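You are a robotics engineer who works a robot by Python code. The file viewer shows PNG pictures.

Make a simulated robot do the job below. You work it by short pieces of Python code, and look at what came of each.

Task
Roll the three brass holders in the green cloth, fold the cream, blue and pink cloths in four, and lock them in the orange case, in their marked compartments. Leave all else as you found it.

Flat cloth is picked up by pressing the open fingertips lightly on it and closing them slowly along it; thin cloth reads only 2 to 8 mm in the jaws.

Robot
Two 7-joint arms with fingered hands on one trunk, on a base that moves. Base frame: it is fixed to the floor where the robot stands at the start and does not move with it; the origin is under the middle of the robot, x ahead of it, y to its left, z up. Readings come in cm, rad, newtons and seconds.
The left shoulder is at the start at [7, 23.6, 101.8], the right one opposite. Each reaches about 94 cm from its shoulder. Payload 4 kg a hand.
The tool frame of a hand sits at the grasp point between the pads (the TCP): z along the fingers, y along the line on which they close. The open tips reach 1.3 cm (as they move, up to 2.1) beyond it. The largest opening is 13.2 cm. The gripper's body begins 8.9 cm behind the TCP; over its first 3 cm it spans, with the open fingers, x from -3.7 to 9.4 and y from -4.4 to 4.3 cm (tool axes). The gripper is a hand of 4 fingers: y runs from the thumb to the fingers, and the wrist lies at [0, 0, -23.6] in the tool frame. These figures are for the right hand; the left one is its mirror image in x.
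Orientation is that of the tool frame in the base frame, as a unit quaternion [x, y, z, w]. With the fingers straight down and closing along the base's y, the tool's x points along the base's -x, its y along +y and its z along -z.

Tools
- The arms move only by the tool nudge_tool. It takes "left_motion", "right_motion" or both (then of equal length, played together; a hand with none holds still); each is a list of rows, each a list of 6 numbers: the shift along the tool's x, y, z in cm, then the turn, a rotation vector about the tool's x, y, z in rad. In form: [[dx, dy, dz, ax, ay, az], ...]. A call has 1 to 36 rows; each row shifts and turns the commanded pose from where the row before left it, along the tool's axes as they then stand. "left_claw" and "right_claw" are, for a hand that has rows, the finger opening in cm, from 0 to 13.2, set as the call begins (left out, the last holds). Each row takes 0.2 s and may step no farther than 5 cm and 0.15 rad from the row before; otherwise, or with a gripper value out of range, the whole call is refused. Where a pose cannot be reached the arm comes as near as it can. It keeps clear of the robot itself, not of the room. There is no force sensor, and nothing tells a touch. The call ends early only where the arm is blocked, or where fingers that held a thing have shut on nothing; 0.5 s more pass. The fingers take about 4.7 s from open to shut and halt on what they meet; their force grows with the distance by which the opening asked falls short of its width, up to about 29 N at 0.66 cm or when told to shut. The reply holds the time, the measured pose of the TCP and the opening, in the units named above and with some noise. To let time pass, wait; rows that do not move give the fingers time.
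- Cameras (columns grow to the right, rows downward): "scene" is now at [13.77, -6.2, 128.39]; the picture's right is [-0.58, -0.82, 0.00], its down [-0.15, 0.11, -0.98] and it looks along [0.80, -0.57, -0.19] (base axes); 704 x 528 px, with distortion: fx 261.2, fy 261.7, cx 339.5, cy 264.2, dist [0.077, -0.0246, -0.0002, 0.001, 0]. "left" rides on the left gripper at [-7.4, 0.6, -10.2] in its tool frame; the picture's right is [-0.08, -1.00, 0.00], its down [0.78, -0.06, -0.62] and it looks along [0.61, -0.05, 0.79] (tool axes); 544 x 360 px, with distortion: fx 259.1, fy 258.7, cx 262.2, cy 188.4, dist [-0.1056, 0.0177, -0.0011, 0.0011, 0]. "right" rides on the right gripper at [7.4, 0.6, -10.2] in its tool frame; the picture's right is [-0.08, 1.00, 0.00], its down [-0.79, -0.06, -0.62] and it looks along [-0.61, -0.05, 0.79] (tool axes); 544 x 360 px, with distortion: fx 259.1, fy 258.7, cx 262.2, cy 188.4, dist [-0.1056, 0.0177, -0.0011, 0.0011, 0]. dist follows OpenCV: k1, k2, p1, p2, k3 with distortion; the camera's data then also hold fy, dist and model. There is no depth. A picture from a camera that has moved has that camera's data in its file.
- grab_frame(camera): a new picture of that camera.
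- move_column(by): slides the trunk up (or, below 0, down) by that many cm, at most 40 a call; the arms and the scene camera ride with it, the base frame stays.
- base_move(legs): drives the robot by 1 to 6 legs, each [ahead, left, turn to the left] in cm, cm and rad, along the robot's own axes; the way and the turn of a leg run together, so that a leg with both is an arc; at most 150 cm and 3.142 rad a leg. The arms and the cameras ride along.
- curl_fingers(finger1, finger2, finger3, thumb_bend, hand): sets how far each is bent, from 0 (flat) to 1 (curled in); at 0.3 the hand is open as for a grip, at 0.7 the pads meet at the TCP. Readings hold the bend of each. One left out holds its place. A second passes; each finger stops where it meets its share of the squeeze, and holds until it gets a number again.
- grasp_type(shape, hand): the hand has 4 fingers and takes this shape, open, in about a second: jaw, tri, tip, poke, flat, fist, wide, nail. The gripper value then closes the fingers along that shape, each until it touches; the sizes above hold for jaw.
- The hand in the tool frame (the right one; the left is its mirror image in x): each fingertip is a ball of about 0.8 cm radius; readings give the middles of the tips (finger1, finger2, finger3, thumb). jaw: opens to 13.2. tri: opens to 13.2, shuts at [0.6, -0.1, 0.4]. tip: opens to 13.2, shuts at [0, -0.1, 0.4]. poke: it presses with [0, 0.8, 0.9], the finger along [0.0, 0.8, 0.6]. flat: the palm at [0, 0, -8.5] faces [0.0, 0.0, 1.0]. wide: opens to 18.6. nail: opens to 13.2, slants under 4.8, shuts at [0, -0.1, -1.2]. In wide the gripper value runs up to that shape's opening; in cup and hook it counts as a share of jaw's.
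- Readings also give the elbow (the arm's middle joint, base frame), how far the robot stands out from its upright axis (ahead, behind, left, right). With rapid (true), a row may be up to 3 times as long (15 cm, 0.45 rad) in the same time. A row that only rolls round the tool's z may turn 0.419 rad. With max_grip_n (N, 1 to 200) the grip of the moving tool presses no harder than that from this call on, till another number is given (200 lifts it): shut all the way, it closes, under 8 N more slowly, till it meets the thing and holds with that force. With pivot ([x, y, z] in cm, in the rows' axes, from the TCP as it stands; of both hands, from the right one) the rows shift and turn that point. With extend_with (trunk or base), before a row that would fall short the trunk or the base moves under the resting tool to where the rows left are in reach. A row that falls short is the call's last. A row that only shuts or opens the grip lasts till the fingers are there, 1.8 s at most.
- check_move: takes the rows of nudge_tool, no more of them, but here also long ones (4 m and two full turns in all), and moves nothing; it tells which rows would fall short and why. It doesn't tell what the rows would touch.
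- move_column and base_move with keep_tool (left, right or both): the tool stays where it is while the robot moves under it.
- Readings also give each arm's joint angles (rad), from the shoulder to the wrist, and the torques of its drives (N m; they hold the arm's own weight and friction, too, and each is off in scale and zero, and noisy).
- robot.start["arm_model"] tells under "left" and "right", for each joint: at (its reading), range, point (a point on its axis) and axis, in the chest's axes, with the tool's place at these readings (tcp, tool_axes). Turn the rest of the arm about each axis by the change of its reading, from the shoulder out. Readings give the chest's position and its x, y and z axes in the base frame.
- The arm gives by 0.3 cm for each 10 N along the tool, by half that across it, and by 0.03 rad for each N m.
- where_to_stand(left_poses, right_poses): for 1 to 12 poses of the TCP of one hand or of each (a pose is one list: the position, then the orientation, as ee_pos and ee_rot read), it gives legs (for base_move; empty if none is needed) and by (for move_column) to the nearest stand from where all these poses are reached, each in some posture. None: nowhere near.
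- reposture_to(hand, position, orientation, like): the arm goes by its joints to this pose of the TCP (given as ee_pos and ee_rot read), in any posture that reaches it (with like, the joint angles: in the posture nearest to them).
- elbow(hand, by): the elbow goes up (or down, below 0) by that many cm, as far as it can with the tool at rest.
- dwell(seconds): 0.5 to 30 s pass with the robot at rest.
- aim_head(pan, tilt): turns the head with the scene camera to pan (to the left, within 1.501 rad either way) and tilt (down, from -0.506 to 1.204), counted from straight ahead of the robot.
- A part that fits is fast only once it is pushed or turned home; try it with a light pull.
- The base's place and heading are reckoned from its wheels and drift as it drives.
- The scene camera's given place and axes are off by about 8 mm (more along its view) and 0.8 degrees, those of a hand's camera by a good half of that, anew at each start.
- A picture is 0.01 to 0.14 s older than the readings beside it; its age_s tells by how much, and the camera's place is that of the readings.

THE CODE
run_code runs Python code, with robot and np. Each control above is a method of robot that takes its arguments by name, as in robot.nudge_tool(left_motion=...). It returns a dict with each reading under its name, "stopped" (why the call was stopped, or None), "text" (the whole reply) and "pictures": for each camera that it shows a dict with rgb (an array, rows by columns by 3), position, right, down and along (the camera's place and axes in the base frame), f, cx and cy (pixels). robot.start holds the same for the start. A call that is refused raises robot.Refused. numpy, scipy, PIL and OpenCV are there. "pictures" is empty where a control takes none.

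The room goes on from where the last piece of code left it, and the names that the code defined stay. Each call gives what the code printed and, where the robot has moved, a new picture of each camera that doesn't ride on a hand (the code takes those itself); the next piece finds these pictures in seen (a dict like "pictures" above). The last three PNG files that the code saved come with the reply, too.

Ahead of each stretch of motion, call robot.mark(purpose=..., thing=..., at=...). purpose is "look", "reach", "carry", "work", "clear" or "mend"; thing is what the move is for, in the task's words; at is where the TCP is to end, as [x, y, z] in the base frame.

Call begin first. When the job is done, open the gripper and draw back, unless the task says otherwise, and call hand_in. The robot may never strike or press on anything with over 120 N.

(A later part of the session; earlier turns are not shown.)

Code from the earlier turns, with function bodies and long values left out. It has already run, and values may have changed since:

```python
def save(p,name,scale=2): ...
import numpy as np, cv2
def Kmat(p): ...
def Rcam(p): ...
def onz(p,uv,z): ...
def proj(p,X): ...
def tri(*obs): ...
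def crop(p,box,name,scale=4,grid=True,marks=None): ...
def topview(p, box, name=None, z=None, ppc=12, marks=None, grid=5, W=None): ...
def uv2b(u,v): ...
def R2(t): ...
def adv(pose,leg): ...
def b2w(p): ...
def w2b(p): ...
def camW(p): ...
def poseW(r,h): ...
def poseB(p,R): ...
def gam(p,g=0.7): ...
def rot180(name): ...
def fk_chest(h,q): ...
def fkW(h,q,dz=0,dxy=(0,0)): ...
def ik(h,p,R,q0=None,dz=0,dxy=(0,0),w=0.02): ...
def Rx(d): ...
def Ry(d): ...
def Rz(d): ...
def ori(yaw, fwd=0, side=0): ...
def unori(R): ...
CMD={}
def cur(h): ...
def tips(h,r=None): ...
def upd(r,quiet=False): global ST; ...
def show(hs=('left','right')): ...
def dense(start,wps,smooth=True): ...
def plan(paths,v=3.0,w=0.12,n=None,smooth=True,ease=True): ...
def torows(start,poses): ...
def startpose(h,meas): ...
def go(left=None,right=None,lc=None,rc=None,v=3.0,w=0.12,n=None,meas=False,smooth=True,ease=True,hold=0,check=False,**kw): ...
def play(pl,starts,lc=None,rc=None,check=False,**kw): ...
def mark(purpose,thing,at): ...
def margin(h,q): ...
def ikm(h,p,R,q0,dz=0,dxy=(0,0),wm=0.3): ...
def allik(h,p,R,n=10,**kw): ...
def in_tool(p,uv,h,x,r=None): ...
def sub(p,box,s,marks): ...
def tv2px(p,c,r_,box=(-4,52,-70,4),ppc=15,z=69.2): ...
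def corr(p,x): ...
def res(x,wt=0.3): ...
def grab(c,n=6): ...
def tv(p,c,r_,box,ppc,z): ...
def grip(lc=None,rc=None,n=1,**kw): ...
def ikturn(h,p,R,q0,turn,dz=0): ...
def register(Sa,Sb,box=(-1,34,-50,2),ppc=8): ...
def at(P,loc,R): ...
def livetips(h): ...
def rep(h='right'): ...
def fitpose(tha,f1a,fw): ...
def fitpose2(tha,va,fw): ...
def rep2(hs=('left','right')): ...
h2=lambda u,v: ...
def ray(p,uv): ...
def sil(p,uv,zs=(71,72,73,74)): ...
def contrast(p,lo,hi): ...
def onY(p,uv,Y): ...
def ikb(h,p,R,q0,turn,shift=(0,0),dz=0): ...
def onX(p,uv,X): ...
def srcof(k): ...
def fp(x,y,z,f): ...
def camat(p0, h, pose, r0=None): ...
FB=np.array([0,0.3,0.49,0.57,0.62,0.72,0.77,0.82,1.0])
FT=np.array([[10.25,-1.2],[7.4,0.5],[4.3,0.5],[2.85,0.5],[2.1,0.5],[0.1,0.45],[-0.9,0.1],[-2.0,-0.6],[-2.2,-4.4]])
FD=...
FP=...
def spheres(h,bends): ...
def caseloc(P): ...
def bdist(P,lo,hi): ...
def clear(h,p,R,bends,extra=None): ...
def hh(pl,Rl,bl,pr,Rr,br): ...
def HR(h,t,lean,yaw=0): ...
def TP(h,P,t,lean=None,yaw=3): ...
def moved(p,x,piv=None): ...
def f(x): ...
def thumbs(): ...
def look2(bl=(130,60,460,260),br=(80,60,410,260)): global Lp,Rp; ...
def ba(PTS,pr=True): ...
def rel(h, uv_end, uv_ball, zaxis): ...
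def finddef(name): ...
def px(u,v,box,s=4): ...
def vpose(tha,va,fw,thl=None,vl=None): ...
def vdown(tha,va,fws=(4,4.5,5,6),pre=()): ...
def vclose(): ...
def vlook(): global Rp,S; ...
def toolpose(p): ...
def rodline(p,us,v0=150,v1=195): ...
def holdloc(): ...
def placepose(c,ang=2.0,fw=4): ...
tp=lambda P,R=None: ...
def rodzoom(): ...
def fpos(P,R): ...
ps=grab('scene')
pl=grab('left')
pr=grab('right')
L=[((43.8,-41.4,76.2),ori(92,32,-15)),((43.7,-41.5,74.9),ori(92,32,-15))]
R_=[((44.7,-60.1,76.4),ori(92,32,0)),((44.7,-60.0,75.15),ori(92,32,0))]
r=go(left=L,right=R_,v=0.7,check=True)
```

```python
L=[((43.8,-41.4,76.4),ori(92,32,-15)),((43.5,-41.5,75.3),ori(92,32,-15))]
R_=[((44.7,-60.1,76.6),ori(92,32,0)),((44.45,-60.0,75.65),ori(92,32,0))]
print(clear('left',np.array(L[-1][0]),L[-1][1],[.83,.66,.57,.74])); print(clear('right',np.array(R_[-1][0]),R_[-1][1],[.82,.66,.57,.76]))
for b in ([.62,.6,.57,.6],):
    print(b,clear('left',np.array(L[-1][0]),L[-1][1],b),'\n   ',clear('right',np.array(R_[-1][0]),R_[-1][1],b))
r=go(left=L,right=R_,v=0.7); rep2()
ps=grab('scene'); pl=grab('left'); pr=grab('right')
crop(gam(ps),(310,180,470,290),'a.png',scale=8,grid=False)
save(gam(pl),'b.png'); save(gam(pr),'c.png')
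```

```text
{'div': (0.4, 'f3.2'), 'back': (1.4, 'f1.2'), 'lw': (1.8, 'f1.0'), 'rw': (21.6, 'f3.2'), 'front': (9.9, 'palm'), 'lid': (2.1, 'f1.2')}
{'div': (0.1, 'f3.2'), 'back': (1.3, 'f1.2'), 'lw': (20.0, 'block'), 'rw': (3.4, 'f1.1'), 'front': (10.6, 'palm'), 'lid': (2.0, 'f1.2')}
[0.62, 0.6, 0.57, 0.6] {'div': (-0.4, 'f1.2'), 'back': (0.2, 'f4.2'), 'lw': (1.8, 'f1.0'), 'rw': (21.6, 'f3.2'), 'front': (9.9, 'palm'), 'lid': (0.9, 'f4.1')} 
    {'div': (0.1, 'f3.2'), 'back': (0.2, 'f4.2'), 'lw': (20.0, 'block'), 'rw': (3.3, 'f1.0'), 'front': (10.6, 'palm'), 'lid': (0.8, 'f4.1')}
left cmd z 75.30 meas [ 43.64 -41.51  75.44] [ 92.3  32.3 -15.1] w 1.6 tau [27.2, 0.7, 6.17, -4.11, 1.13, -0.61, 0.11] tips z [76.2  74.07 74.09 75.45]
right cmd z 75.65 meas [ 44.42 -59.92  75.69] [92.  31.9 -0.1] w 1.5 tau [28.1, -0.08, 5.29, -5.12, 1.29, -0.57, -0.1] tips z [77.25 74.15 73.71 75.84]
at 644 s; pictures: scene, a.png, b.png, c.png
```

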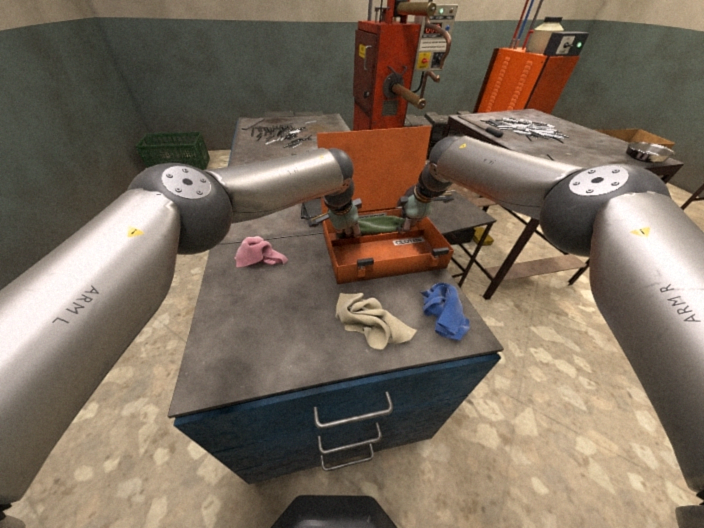

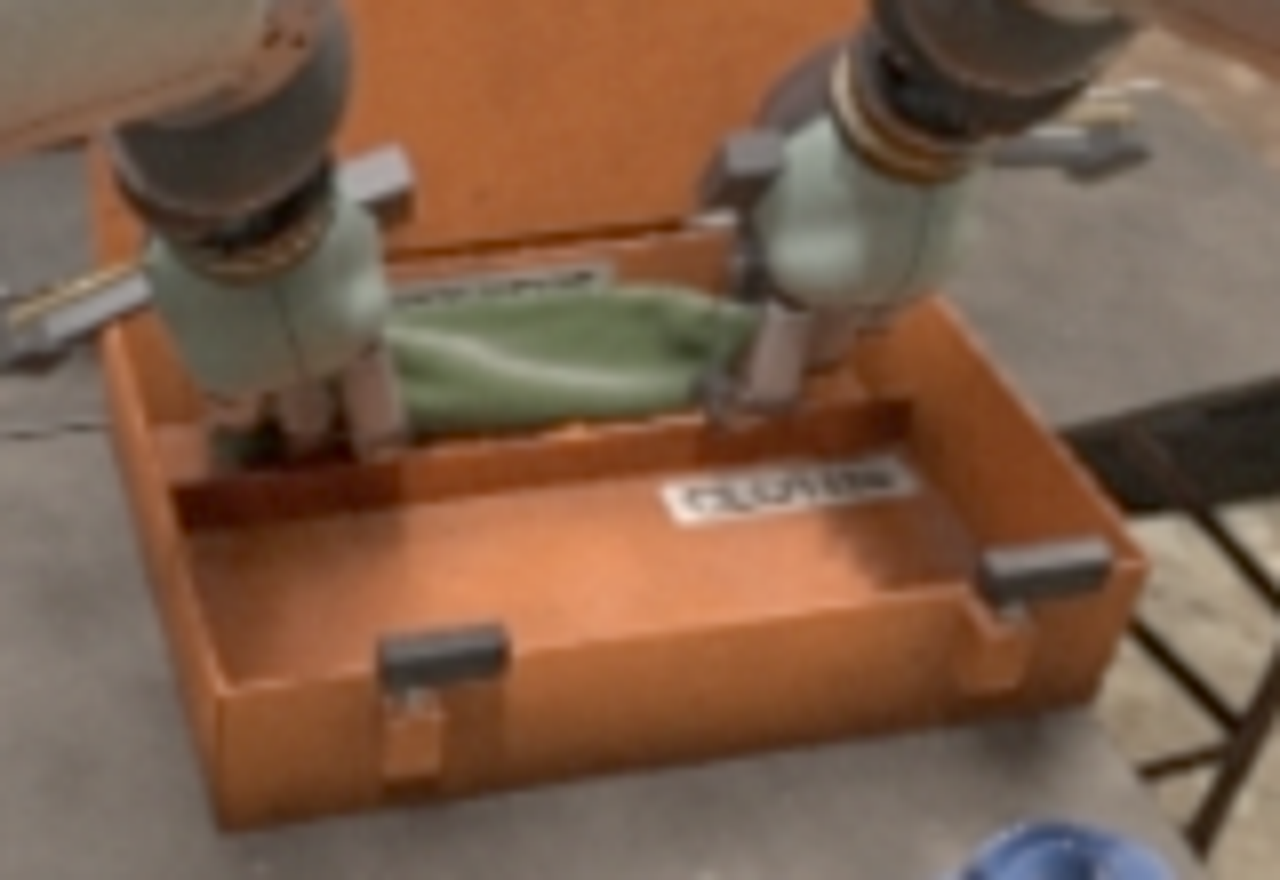

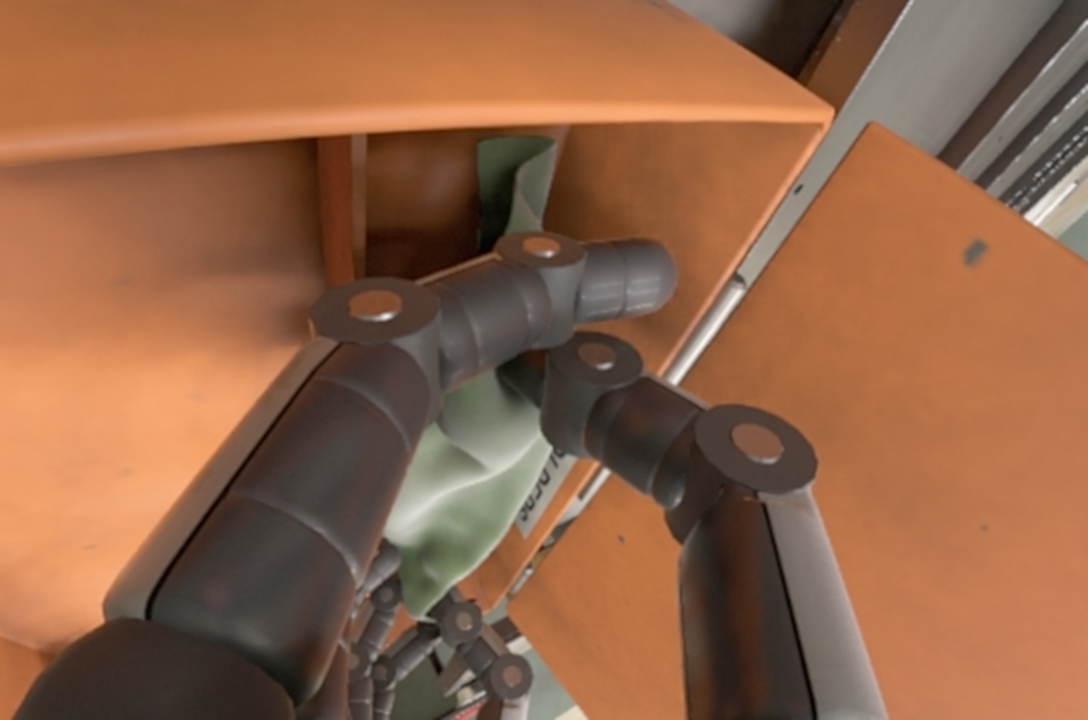

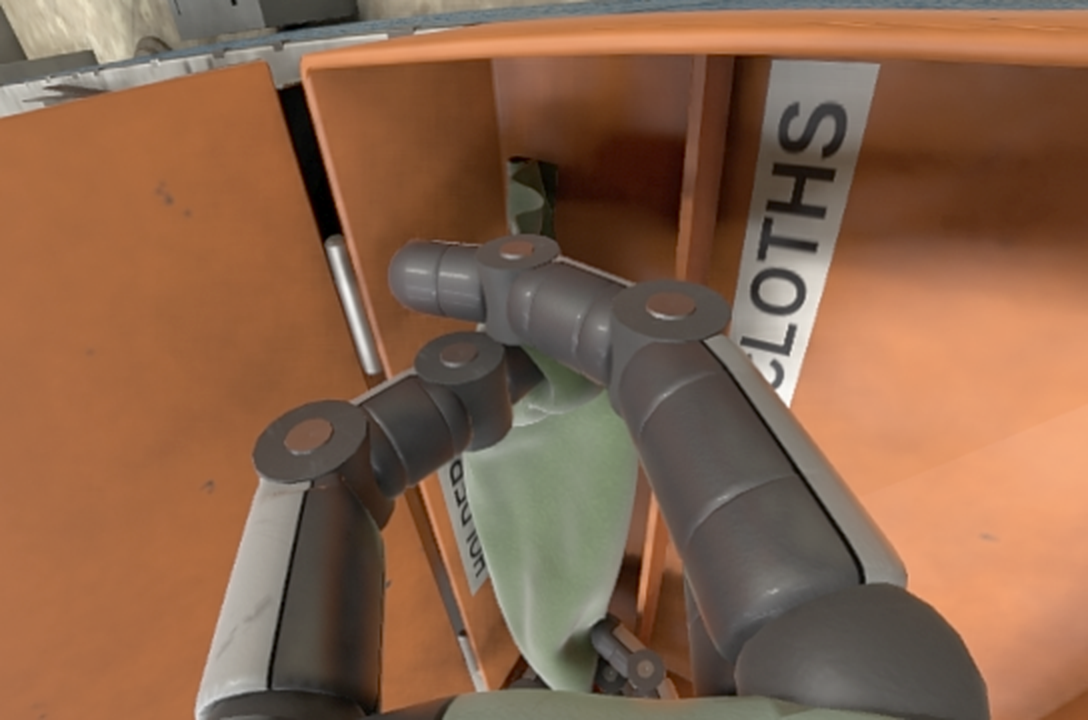

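```python
mark('clear','green cloth with the three holders',(43.6,-41.5,75.4))
r=robot.curl_fingers(finger1=0.67,finger2=0.61,finger3=0.58,thumb_bend=0.6,hand='left'); upd(r)
r=robot.curl_fingers(finger1=0.66,finger2=0.6,finger3=0.58,thumb_bend=0.6,hand='right'); upd(r)
show()
ps=grab('scene'); pl=grab('left'); pr=grab('right')
crop(gam(ps),(310,180,470,290),'a.png',scale=8,grid=False)
save(gam(pl),'b.png'); save(gam(pr),'c.png')
print(livetips('left').round(2).tolist(),livetips('right').round(2).tolist())
```

```text
left [ 43.59 -41.49  75.42] [ 92.3  32.3 -15.1] w 3.04 q [1.733, -0.094, -2.084, 0.747, -0.84, 0.072, -0.264] tau [26.35, 1.35, 5.42, -4.12, 0.97, -0.42, 0.08]
   tips [[42.7, -39.63, 73.78], [41.95, -42.05, 73.96], [41.45, -44.4, 74.07], [45.95, -41.16, 76.44]] bend [0.67, 0.61, 0.57, 0.6]
right [ 44.42 -59.97  75.79] [92.  31.9 -0.1] w 3.01 q [1.754, 0.216, -2.218, 0.693, -0.738, 0.332, -1.044] tau [26.15, -0.45, 4.41, -4.44, 0.86, -0.31, -0.11]
   tips [[43.58, -62.36, 74.74], [42.52, -60.08, 73.95], [42.19, -57.71, 73.81], [46.82, -59.88, 76.91]] bend [0.67, 0.6, 0.57, 0.6]
t 646.9 chest z 101.84
[[42.66, -39.61, 73.7], [41.97, -42.0, 73.9], [41.36, -44.34, 74.0], [45.95, -41.11, 76.4]] [[43.58, -62.27, 74.6], [42.62, -60.07, 74.0], [42.14, -57.77, 73.7], [46.79, -59.87, 76.9]]
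at 647 s; pictures: scene, a.png, b.png, c.png
```

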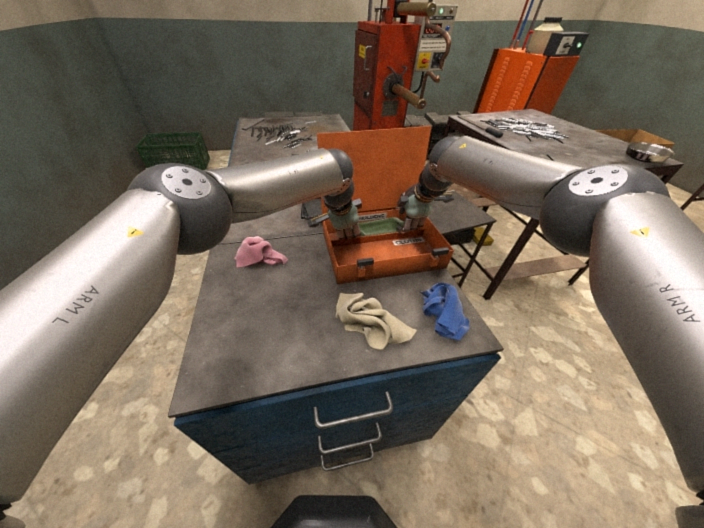

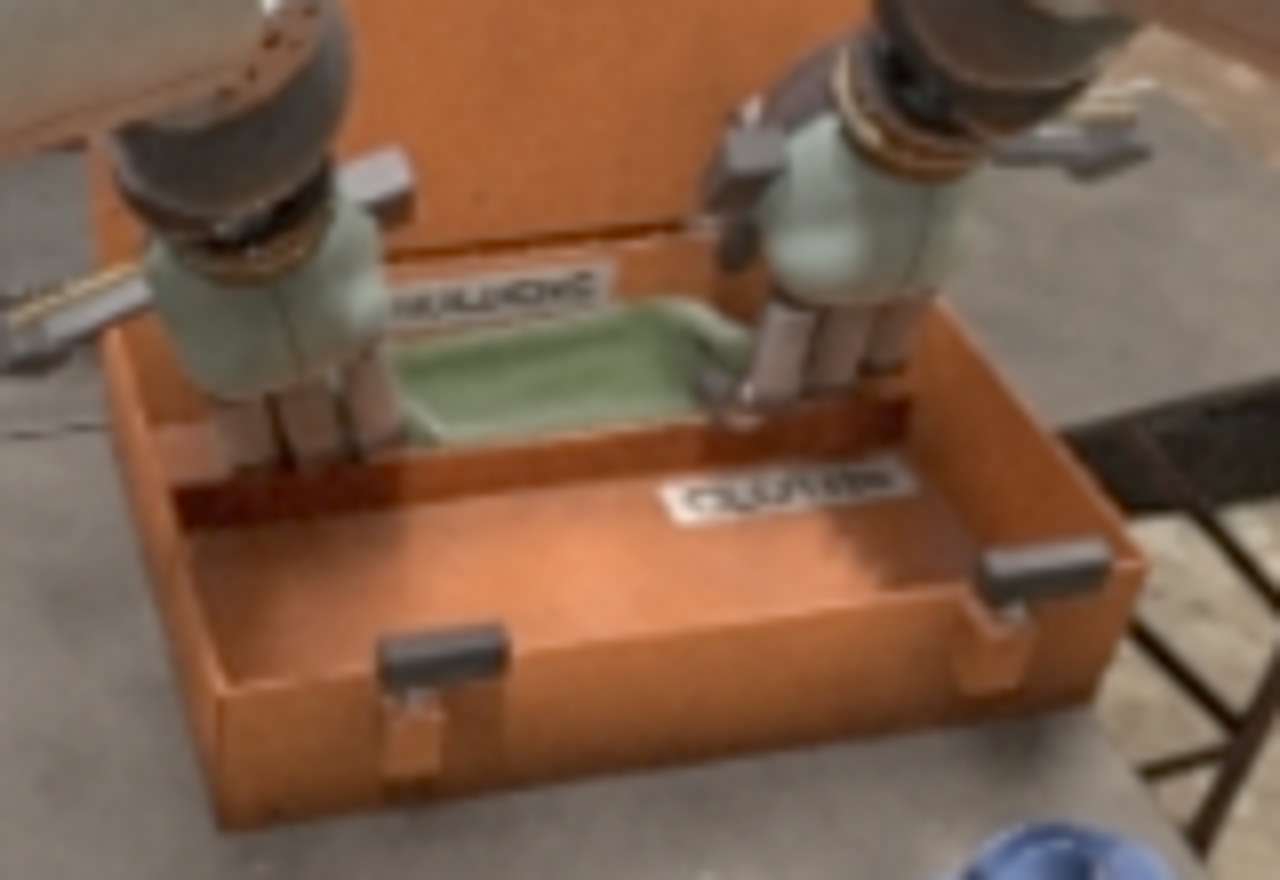

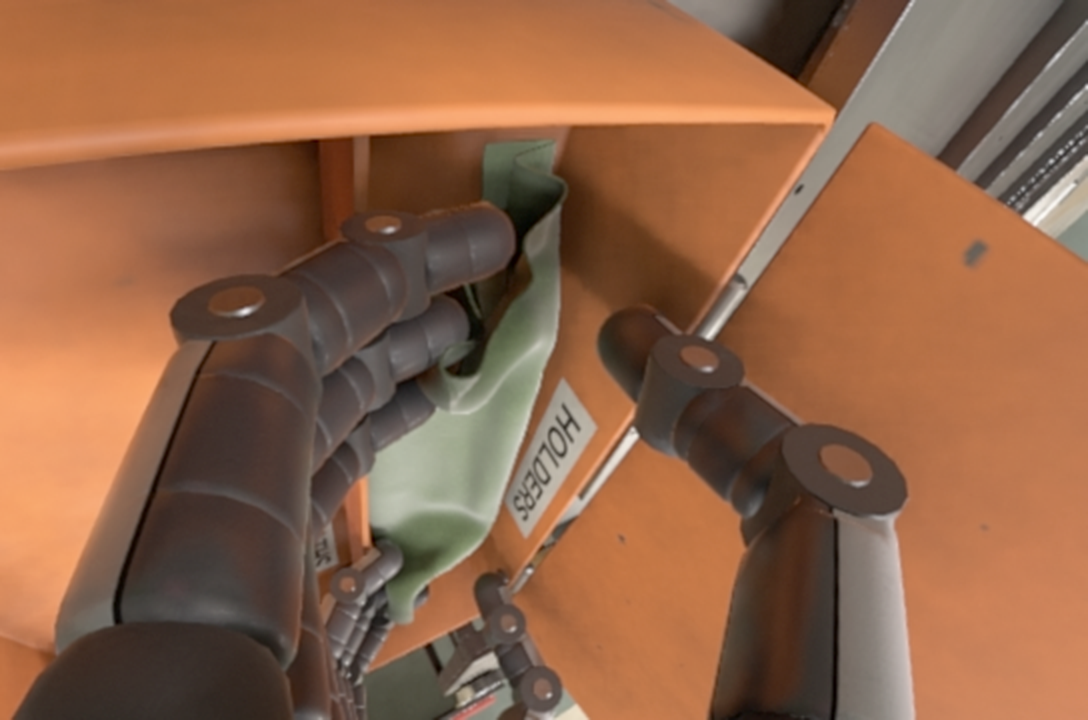

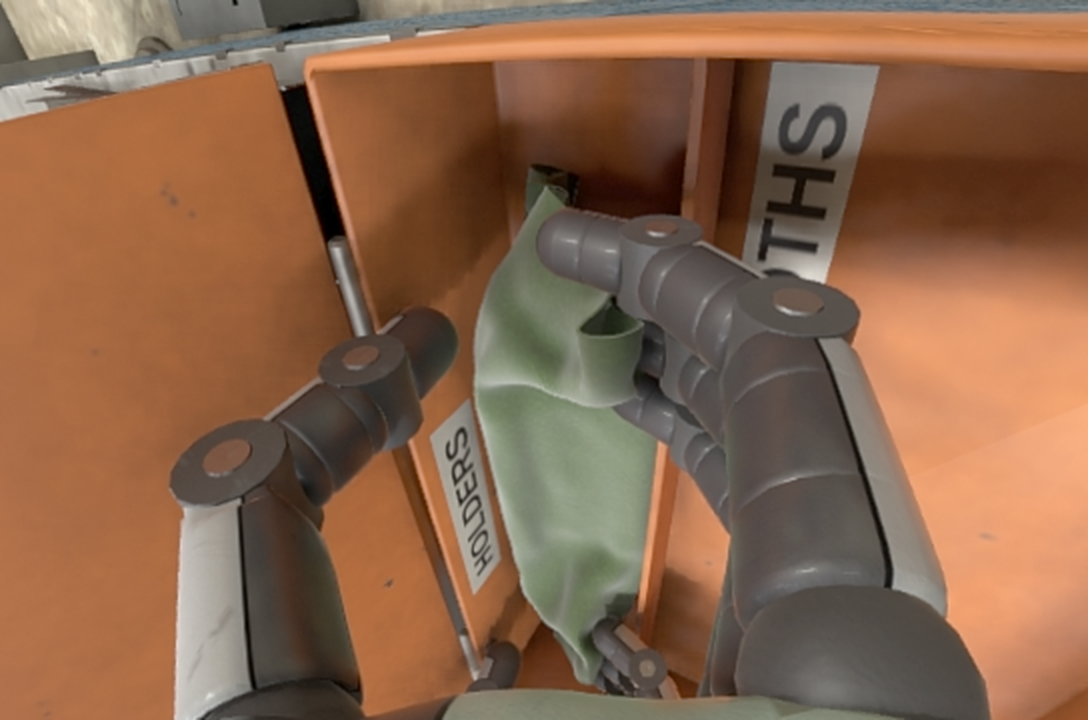

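```python
pL,RL_=CMD['left']; pR,RR_=CMD['right']
D=[(-0.4,0,0.6),(-2.4,0,1.3),(-5.5,0,4.5)]
L=[(pL+np.array(d),RL_) for d in D]; R_=[(pR+np.array(d),RR_) for d in D]
for (p,R),(q,S) in zip(L,R_):
    print(clear('left',p,R,[.67,.61,.57,.6]),'\n   ',clear('right',q,S,[.67,.6,.57,.6]))
r=go(left=L,right=R_,v=0.9,check=True)
if 'every row' in r['text']:
    mark('clear','green cloth with the three holders',L[-1][0])
    r=go(left=L,right=R_,v=0.9); rep2()
ps=grab('scene'); pl=grab('left'); pr=grab('right')
crop(gam(ps),(310,180,470,290),'a.png',scale=8,grid=False)
save(gam(pl),'b.png'); save(gam(pr),'c.png')
```

```text
{'div': (0.7, 'f2.2'), 'back': (0.8, 'f4.2'), 'lw': (1.9, 'f1.0'), 'rw': (21.6, 'f3.2'), 'front': (9.8, 'palm'), 'lid': (1.4, 'f4.1')} 
    {'div': (0.6, 'f3.2'), 'back': (0.7, 'f4.2'), 'lw': (20.3, 'block'), 'rw': (3.3, 'f1.1'), 'front': (10.3, 'f3.0'), 'lid': (1.4, 'f4.1')}
{'div': (1.2, 'f1.2'), 'back': (2.9, 'f4.2'), 'lw': (2.1, 'f1.0'), 'rw': (21.7, 'f3.2'), 'front': (8.2, 'f3.0'), 'lid': (3.5, 'f4.1')} 
    {'div': (1.4, 'f3.2'), 'back': (2.8, 'f4.2'), 'lw': (20.5, 'block'), 'rw': (3.4, 'f1.1'), 'front': (8.4, 'f3.0'), 'lid': (3.5, 'f4.1')}
{'div': (5.2, 'f1.2'), 'back': (7.0, 'f4.2'), 'lw': (3.1, 'f1.1'), 'rw': (21.9, 'f3.2'), 'front': (6.6, 'f2.0'), 'lid': (7.3, 'f4.1')} 
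    {'div': (5.8, 'f3.2'), 'back': (7.1, 'f4.2'), 'lw': (21.0, 'f3.1'), 'rw': (4.4, 'f1.2'), 'front': (6.6, 'f3.0'), 'lid': (7.2, 'f4.1')}
10 rows: every row is in reach
left fingertips at the last pose, as now bent (base frame): [[91.8, -18.9, 78.2], [93.6, -20.4, 78.3], [95.6, -21.9, 78.5], [94.5, -16.4, 80.9]]
right fingertips at the last pose, as now bent (base frame): [[112.9, -27.1, 79.1], [110.4, -27.2, 78.5], [108.2, -26.6, 78.2], [112.0, -23.2, 81.4]]
left cmd z 79.80 meas [ 38.02 -41.51  79.8 ] [ 92.3  32.3 -15.1] w 3.04 tau [24.74, 1.48, 7.4, -3.95, 0.95, -0.46, -0.02] tips z [78.16 78.34 78.45 80.82]
right cmd z 80.15 meas [ 38.96 -59.92  80.24] [91.9 31.8  0.1] w 3.2 tau [23.83, -1.44, 7.12, -3.61, 0.89, -0.33, -0.13] tips z [79.04 78.41 78.27 81.35]
at 650 s; pictures: scene, a.png, b.png, c.png
```

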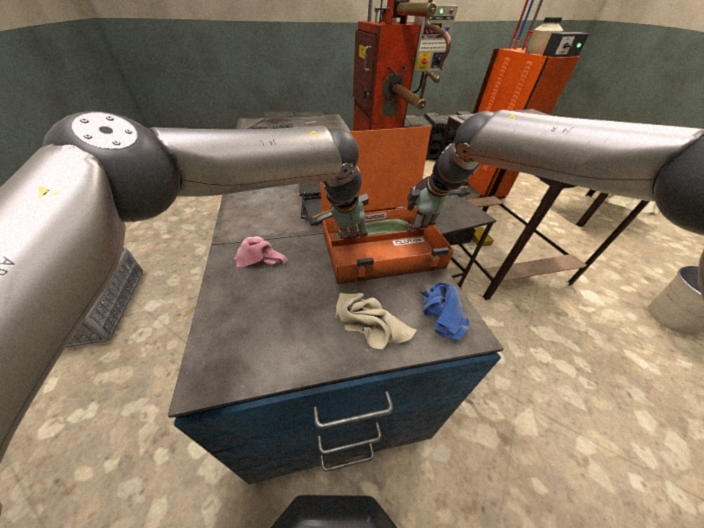

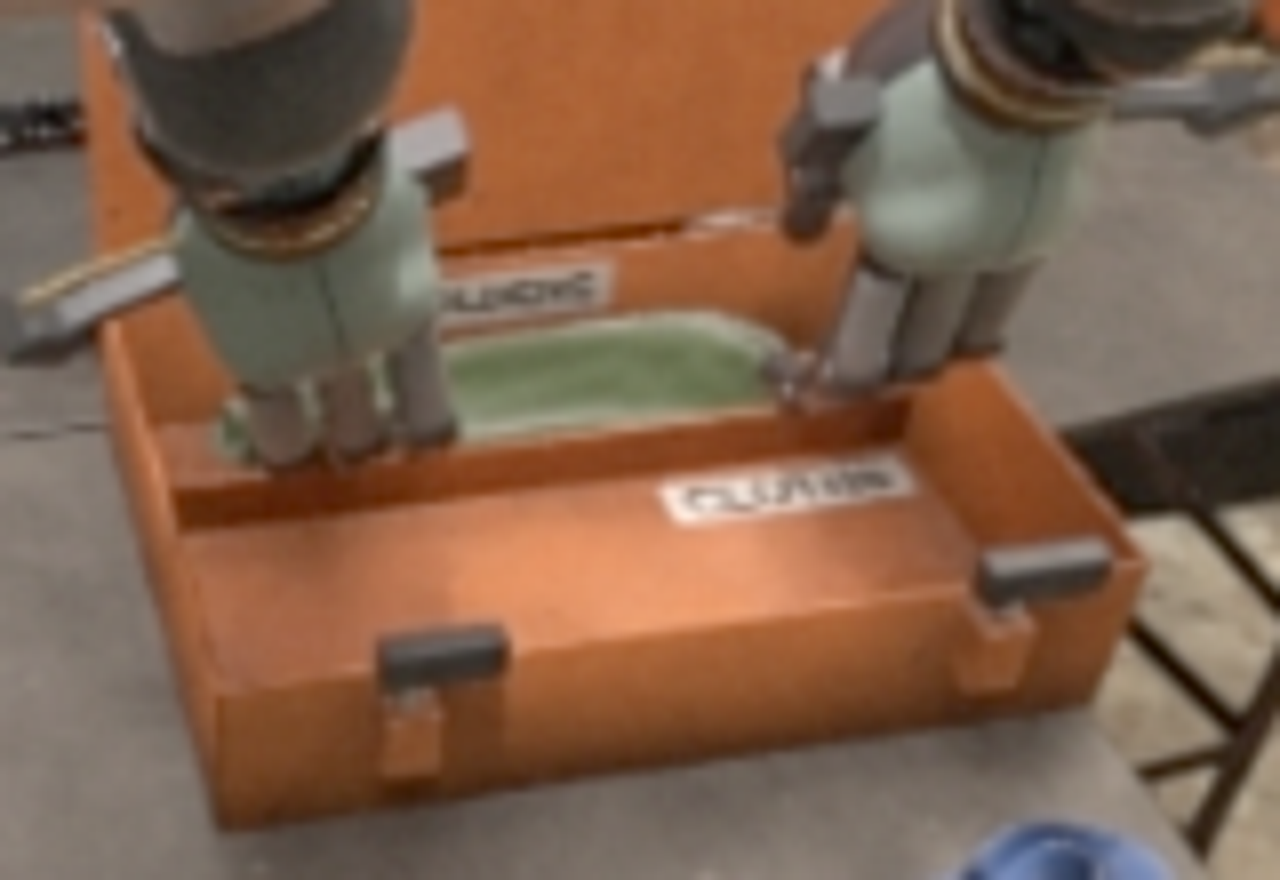

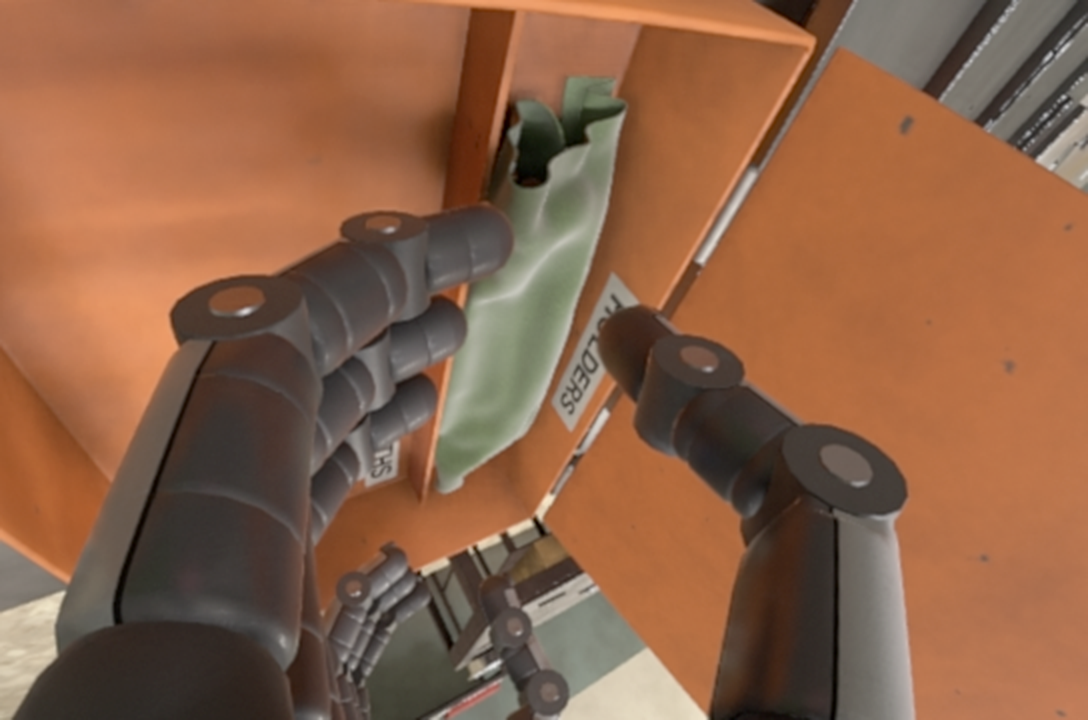

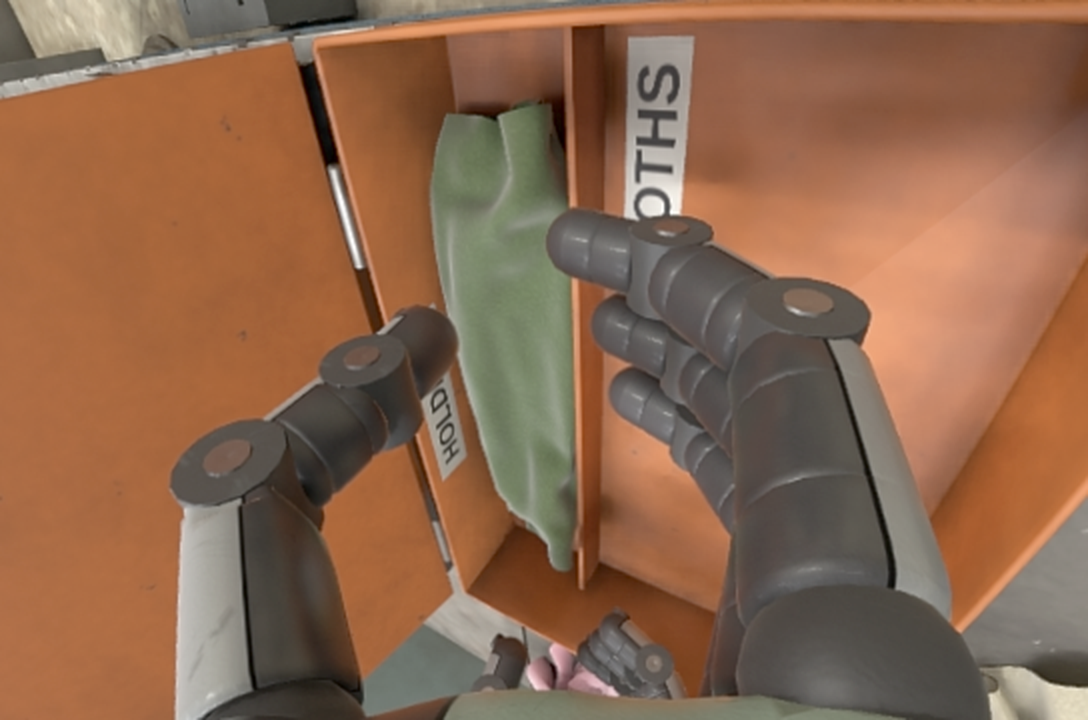

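```python
pl=grab('left',10); pr=grab('right',10)
crop(gam(pl,0.55),(225,25,335,125),'a.png',scale=10,grid=False)
crop(gam(pr,0.55),(200,35,300,125),'b.png',scale=10,grid=False)
ps=grab('scene',10)
topview(gam(ps),(0,52,-70,2),'c.png',ppc=18,z=71.5)
```

```text
at 650 s; pictures: a.png, b.png, c.png
```

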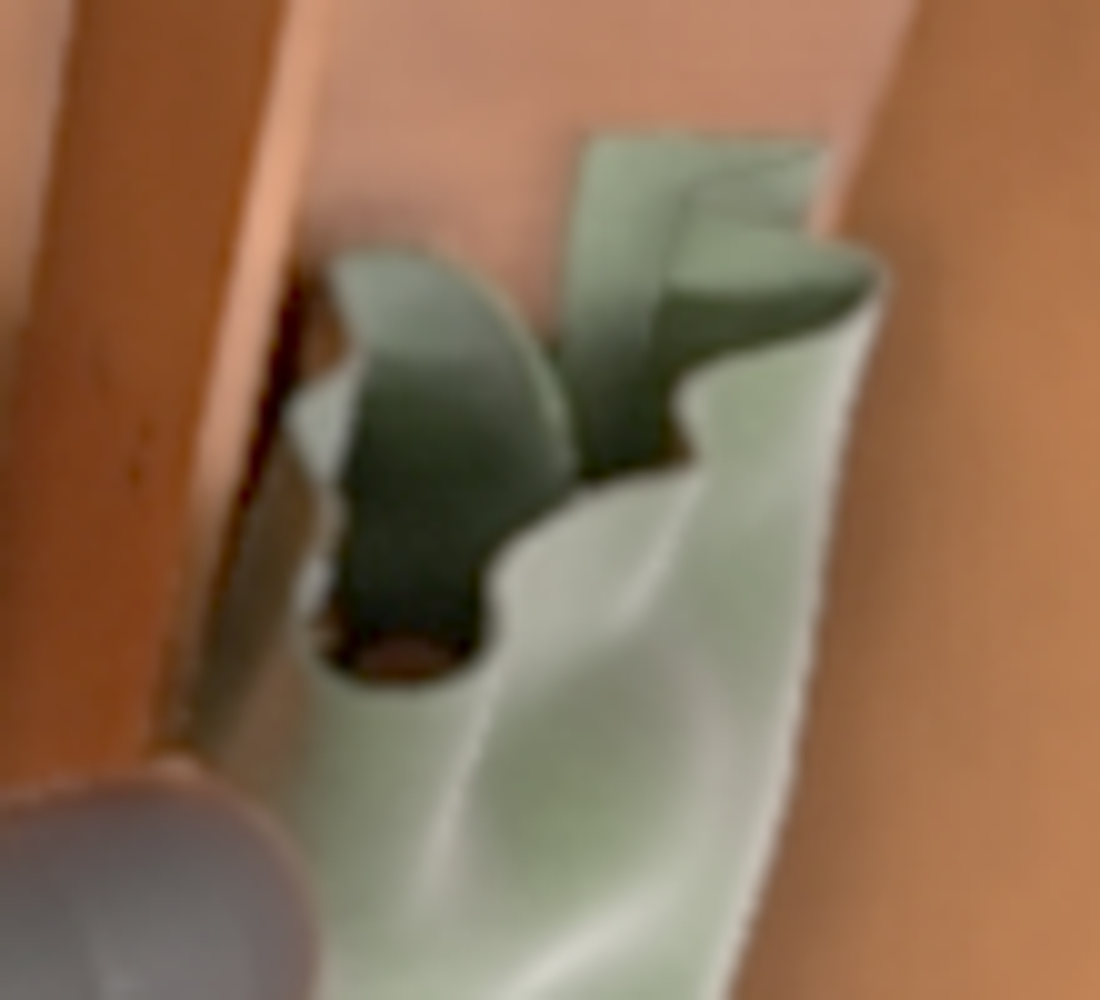

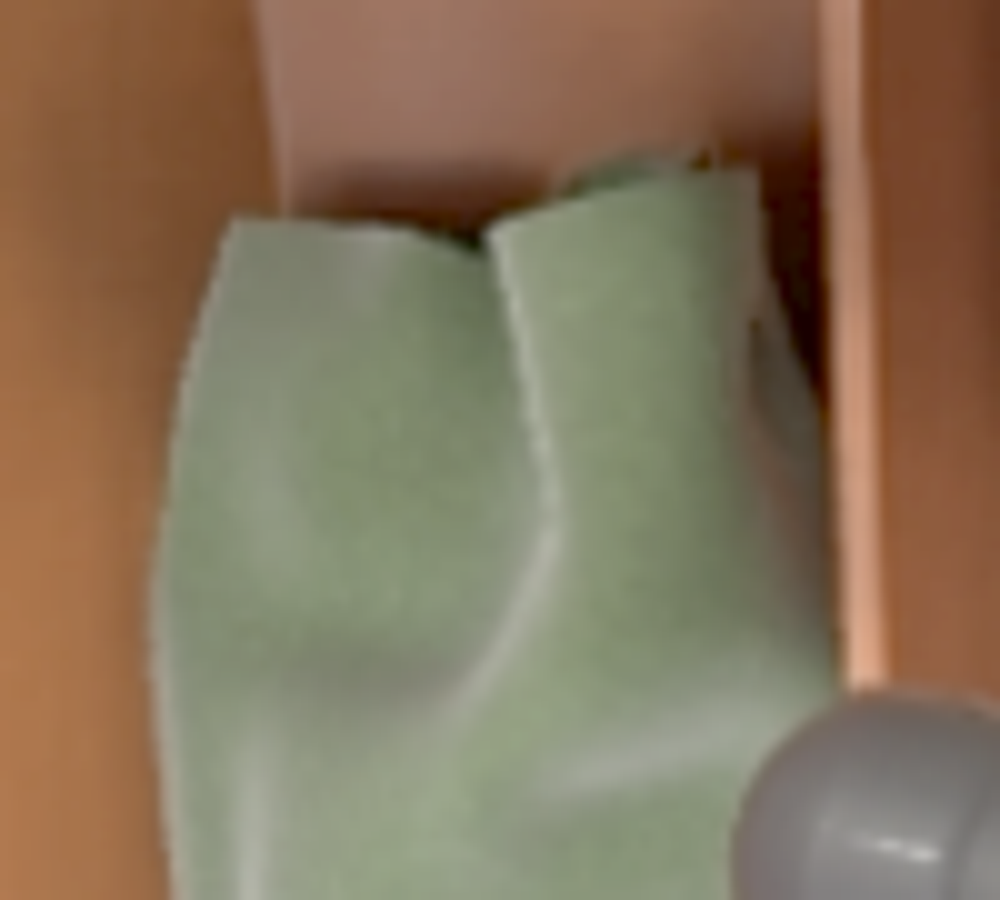

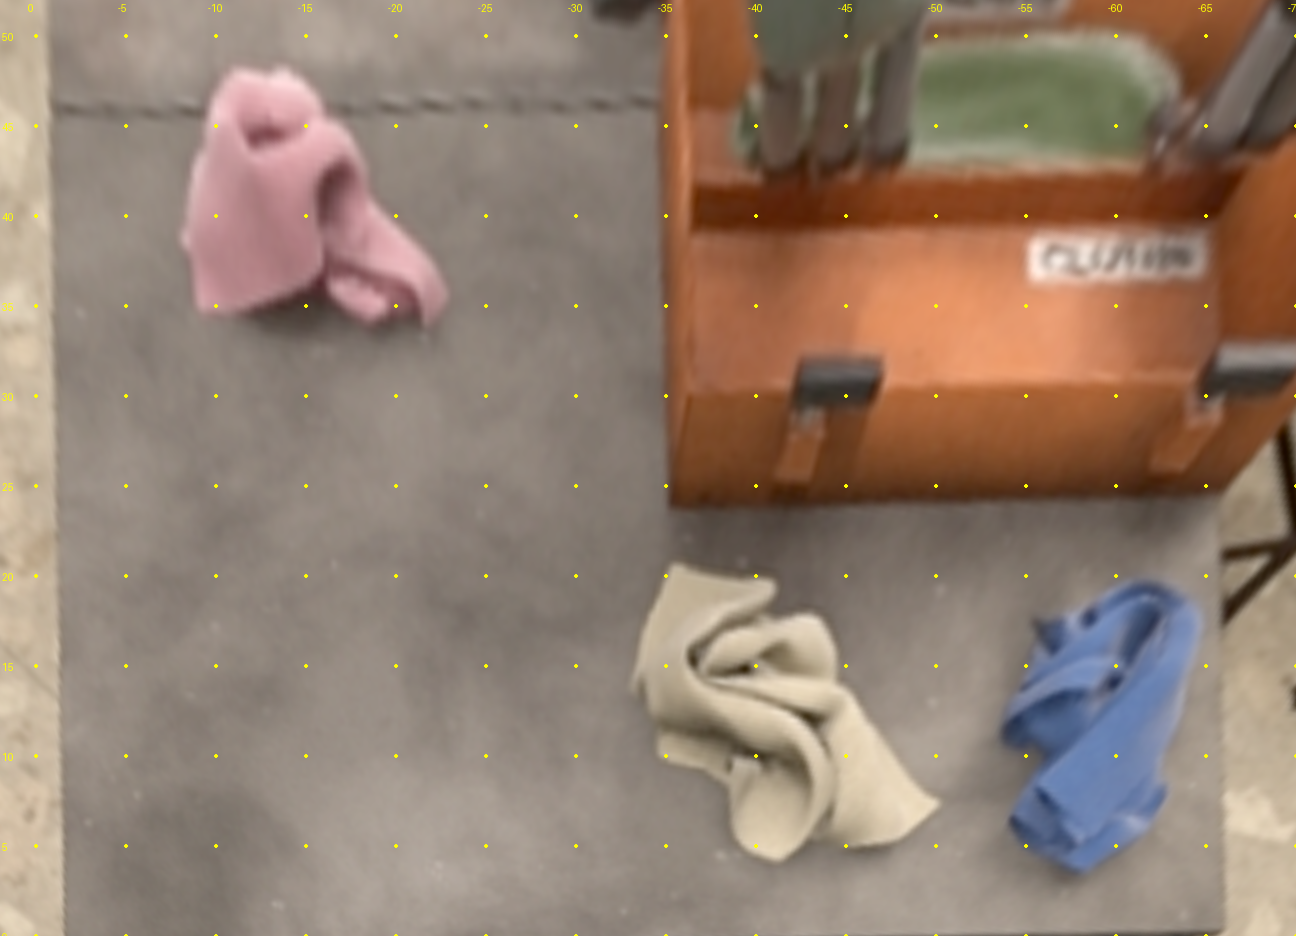

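```python
for n in ['ikm','ikturn','ikb','margin','fk','dense','torows','unori','sil','in_tool','h2','hh','vlook']:
    try: print(finddef(n)[-1][1])
    except Exception as e: print(n,'ERR',e)
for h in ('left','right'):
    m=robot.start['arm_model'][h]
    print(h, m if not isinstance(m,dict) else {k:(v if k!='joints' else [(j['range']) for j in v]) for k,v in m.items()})
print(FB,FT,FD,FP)
```

```text
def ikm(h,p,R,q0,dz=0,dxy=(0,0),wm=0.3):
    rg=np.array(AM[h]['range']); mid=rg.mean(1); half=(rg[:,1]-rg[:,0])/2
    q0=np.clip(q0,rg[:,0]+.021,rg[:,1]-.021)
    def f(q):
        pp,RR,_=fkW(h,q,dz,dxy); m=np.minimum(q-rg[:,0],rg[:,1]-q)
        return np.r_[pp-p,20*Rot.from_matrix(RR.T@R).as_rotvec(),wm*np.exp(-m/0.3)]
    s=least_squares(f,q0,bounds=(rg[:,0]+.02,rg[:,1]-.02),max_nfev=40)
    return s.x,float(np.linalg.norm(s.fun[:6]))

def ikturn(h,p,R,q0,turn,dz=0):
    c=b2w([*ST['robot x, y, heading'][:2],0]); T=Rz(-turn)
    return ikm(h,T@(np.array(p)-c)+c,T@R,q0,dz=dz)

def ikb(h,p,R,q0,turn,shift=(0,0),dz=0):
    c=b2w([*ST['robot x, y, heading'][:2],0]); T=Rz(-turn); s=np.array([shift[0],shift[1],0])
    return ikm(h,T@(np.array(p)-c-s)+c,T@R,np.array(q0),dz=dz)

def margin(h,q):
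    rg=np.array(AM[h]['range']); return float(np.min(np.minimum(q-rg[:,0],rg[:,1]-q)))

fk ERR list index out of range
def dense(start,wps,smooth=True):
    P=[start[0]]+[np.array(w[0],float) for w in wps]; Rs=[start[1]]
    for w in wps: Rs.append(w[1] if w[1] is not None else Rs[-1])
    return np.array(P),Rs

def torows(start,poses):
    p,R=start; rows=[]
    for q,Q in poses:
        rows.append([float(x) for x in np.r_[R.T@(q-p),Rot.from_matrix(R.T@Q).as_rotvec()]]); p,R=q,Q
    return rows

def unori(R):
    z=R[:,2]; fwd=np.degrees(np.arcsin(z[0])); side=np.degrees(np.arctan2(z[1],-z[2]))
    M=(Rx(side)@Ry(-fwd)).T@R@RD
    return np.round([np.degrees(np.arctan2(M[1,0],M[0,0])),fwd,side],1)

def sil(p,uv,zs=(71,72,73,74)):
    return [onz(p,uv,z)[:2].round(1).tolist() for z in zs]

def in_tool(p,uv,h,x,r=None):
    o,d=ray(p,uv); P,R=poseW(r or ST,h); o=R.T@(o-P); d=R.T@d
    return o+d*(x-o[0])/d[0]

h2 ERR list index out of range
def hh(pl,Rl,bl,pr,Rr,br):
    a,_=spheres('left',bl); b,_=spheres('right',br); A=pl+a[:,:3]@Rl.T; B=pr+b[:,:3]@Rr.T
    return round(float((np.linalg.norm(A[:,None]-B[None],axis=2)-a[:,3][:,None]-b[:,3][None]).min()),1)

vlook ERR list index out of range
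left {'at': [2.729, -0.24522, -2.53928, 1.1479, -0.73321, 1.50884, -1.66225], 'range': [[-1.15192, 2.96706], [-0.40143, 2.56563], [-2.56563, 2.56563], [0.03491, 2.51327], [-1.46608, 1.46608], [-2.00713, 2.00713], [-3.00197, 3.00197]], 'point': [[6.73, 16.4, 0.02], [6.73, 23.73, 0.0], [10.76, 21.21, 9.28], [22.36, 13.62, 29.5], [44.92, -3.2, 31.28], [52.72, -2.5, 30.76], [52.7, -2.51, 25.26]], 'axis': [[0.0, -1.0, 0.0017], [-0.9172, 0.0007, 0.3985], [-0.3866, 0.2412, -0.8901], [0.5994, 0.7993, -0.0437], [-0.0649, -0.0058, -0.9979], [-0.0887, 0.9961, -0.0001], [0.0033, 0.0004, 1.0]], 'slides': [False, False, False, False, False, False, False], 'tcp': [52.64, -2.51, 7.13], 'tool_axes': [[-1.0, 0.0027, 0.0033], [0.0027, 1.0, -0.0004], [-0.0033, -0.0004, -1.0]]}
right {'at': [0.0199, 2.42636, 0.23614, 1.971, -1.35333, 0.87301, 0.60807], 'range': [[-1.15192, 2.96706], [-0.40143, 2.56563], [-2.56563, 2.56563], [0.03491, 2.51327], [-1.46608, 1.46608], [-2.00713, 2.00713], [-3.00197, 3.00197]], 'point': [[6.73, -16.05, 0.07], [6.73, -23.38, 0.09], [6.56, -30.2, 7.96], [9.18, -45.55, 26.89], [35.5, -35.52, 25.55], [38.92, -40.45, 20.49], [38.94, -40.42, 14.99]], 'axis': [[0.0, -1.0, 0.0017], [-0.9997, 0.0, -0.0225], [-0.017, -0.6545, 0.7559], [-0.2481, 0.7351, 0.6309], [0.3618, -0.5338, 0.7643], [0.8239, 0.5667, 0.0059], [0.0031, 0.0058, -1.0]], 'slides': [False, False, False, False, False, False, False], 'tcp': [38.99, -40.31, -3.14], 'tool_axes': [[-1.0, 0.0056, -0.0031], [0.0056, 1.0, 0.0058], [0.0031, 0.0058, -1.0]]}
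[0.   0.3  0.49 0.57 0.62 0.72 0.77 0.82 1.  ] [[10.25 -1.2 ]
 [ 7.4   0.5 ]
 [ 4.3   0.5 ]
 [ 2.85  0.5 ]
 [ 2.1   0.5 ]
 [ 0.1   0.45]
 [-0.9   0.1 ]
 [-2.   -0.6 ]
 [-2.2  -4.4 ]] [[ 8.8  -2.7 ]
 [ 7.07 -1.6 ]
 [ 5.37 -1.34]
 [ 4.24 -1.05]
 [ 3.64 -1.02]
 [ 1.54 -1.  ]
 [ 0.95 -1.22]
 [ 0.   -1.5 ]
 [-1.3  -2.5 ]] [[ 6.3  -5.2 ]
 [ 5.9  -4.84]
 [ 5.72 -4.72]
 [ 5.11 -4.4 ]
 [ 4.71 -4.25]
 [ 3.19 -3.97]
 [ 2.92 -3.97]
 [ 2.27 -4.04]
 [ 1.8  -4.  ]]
at 650 s; pictures: none, as the robot has not moved
```

```python
L=[((31,-40,85),ori(88,22,-12)),((15,-35.5,88),ori(75,3,-15))]
R_=[((30,-60,85.5),ori(88,20,0)),((7.5,-59.5,86),ori(75,0,0))]
r=go(left=L,right=R_,v=3.2,check=True)
if 'every row' in r['text']:
    mark('reach','cream cloth',(14,-47,86))
    r=go(left=L,right=R_,v=3.2)
    upd(robot.grasp_type(shape='jaw',hand='left')); upd(robot.grasp_type(shape='jaw',hand='right'))
show()
ps=grab('scene',8); pl=grab('left',8); pr=grab('right',8)
save(gam(ps),'a.png'); save(gam(pl),'b.png'); save(gam(pr),'c.png')
BLUE_R1=pr; CREAM_L1=pl
```

```text
12 rows: every row is in reach
left fingertips at the last pose, as now bent (base frame): [[76.7, -37.1, 86.8], [77.9, -39.2, 87.3], [79.1, -41.2, 87.6], [80.7, -35.4, 87.9]]
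right fingertips at the last pose, as now bent (base frame): [[98.8, -56.6, 85.6], [96.4, -55.9, 85.6], [94.3, -54.8, 85.6], [99.6, -52.0, 85.8]]
left [ 15.02 -35.47  87.91] [ 75.   3. -15.] w 13.09 q [2.075, 0.332, -1.735, 1.714, -1.222, 0.403, -0.157] tau [20.21, 1.14, 9.69, -3.82, 0.62, 0.01, 0.05]
   tips [[8.5, -31.7, 85.89], [7.91, -33.82, 86.6], [7.32, -35.99, 87.06], [22.27, -37.3, 88.55]] bend [0.3, 0.3, 0.3, 0.31]
right [  7.47 -59.39  86.05] [75.3  0.1 -0.3] w 13.06 q [2.431, 0.716, -2.278, 1.913, -1.295, 0.543, -0.454] tau [16.18, -5.15, 7.08, -3.67, -0.05, 0.03, -0.11]
   tips [[0.03, -59.77, 85.41], [0.8, -57.57, 85.28], [1.26, -55.36, 85.41], [14.45, -61.23, 85.6]] bend [0.31, 0.33, 0.33, 0.33]
t 654.5 chest z 101.79
at 654 s; pictures: scene, a.png, b.png, c.png
```

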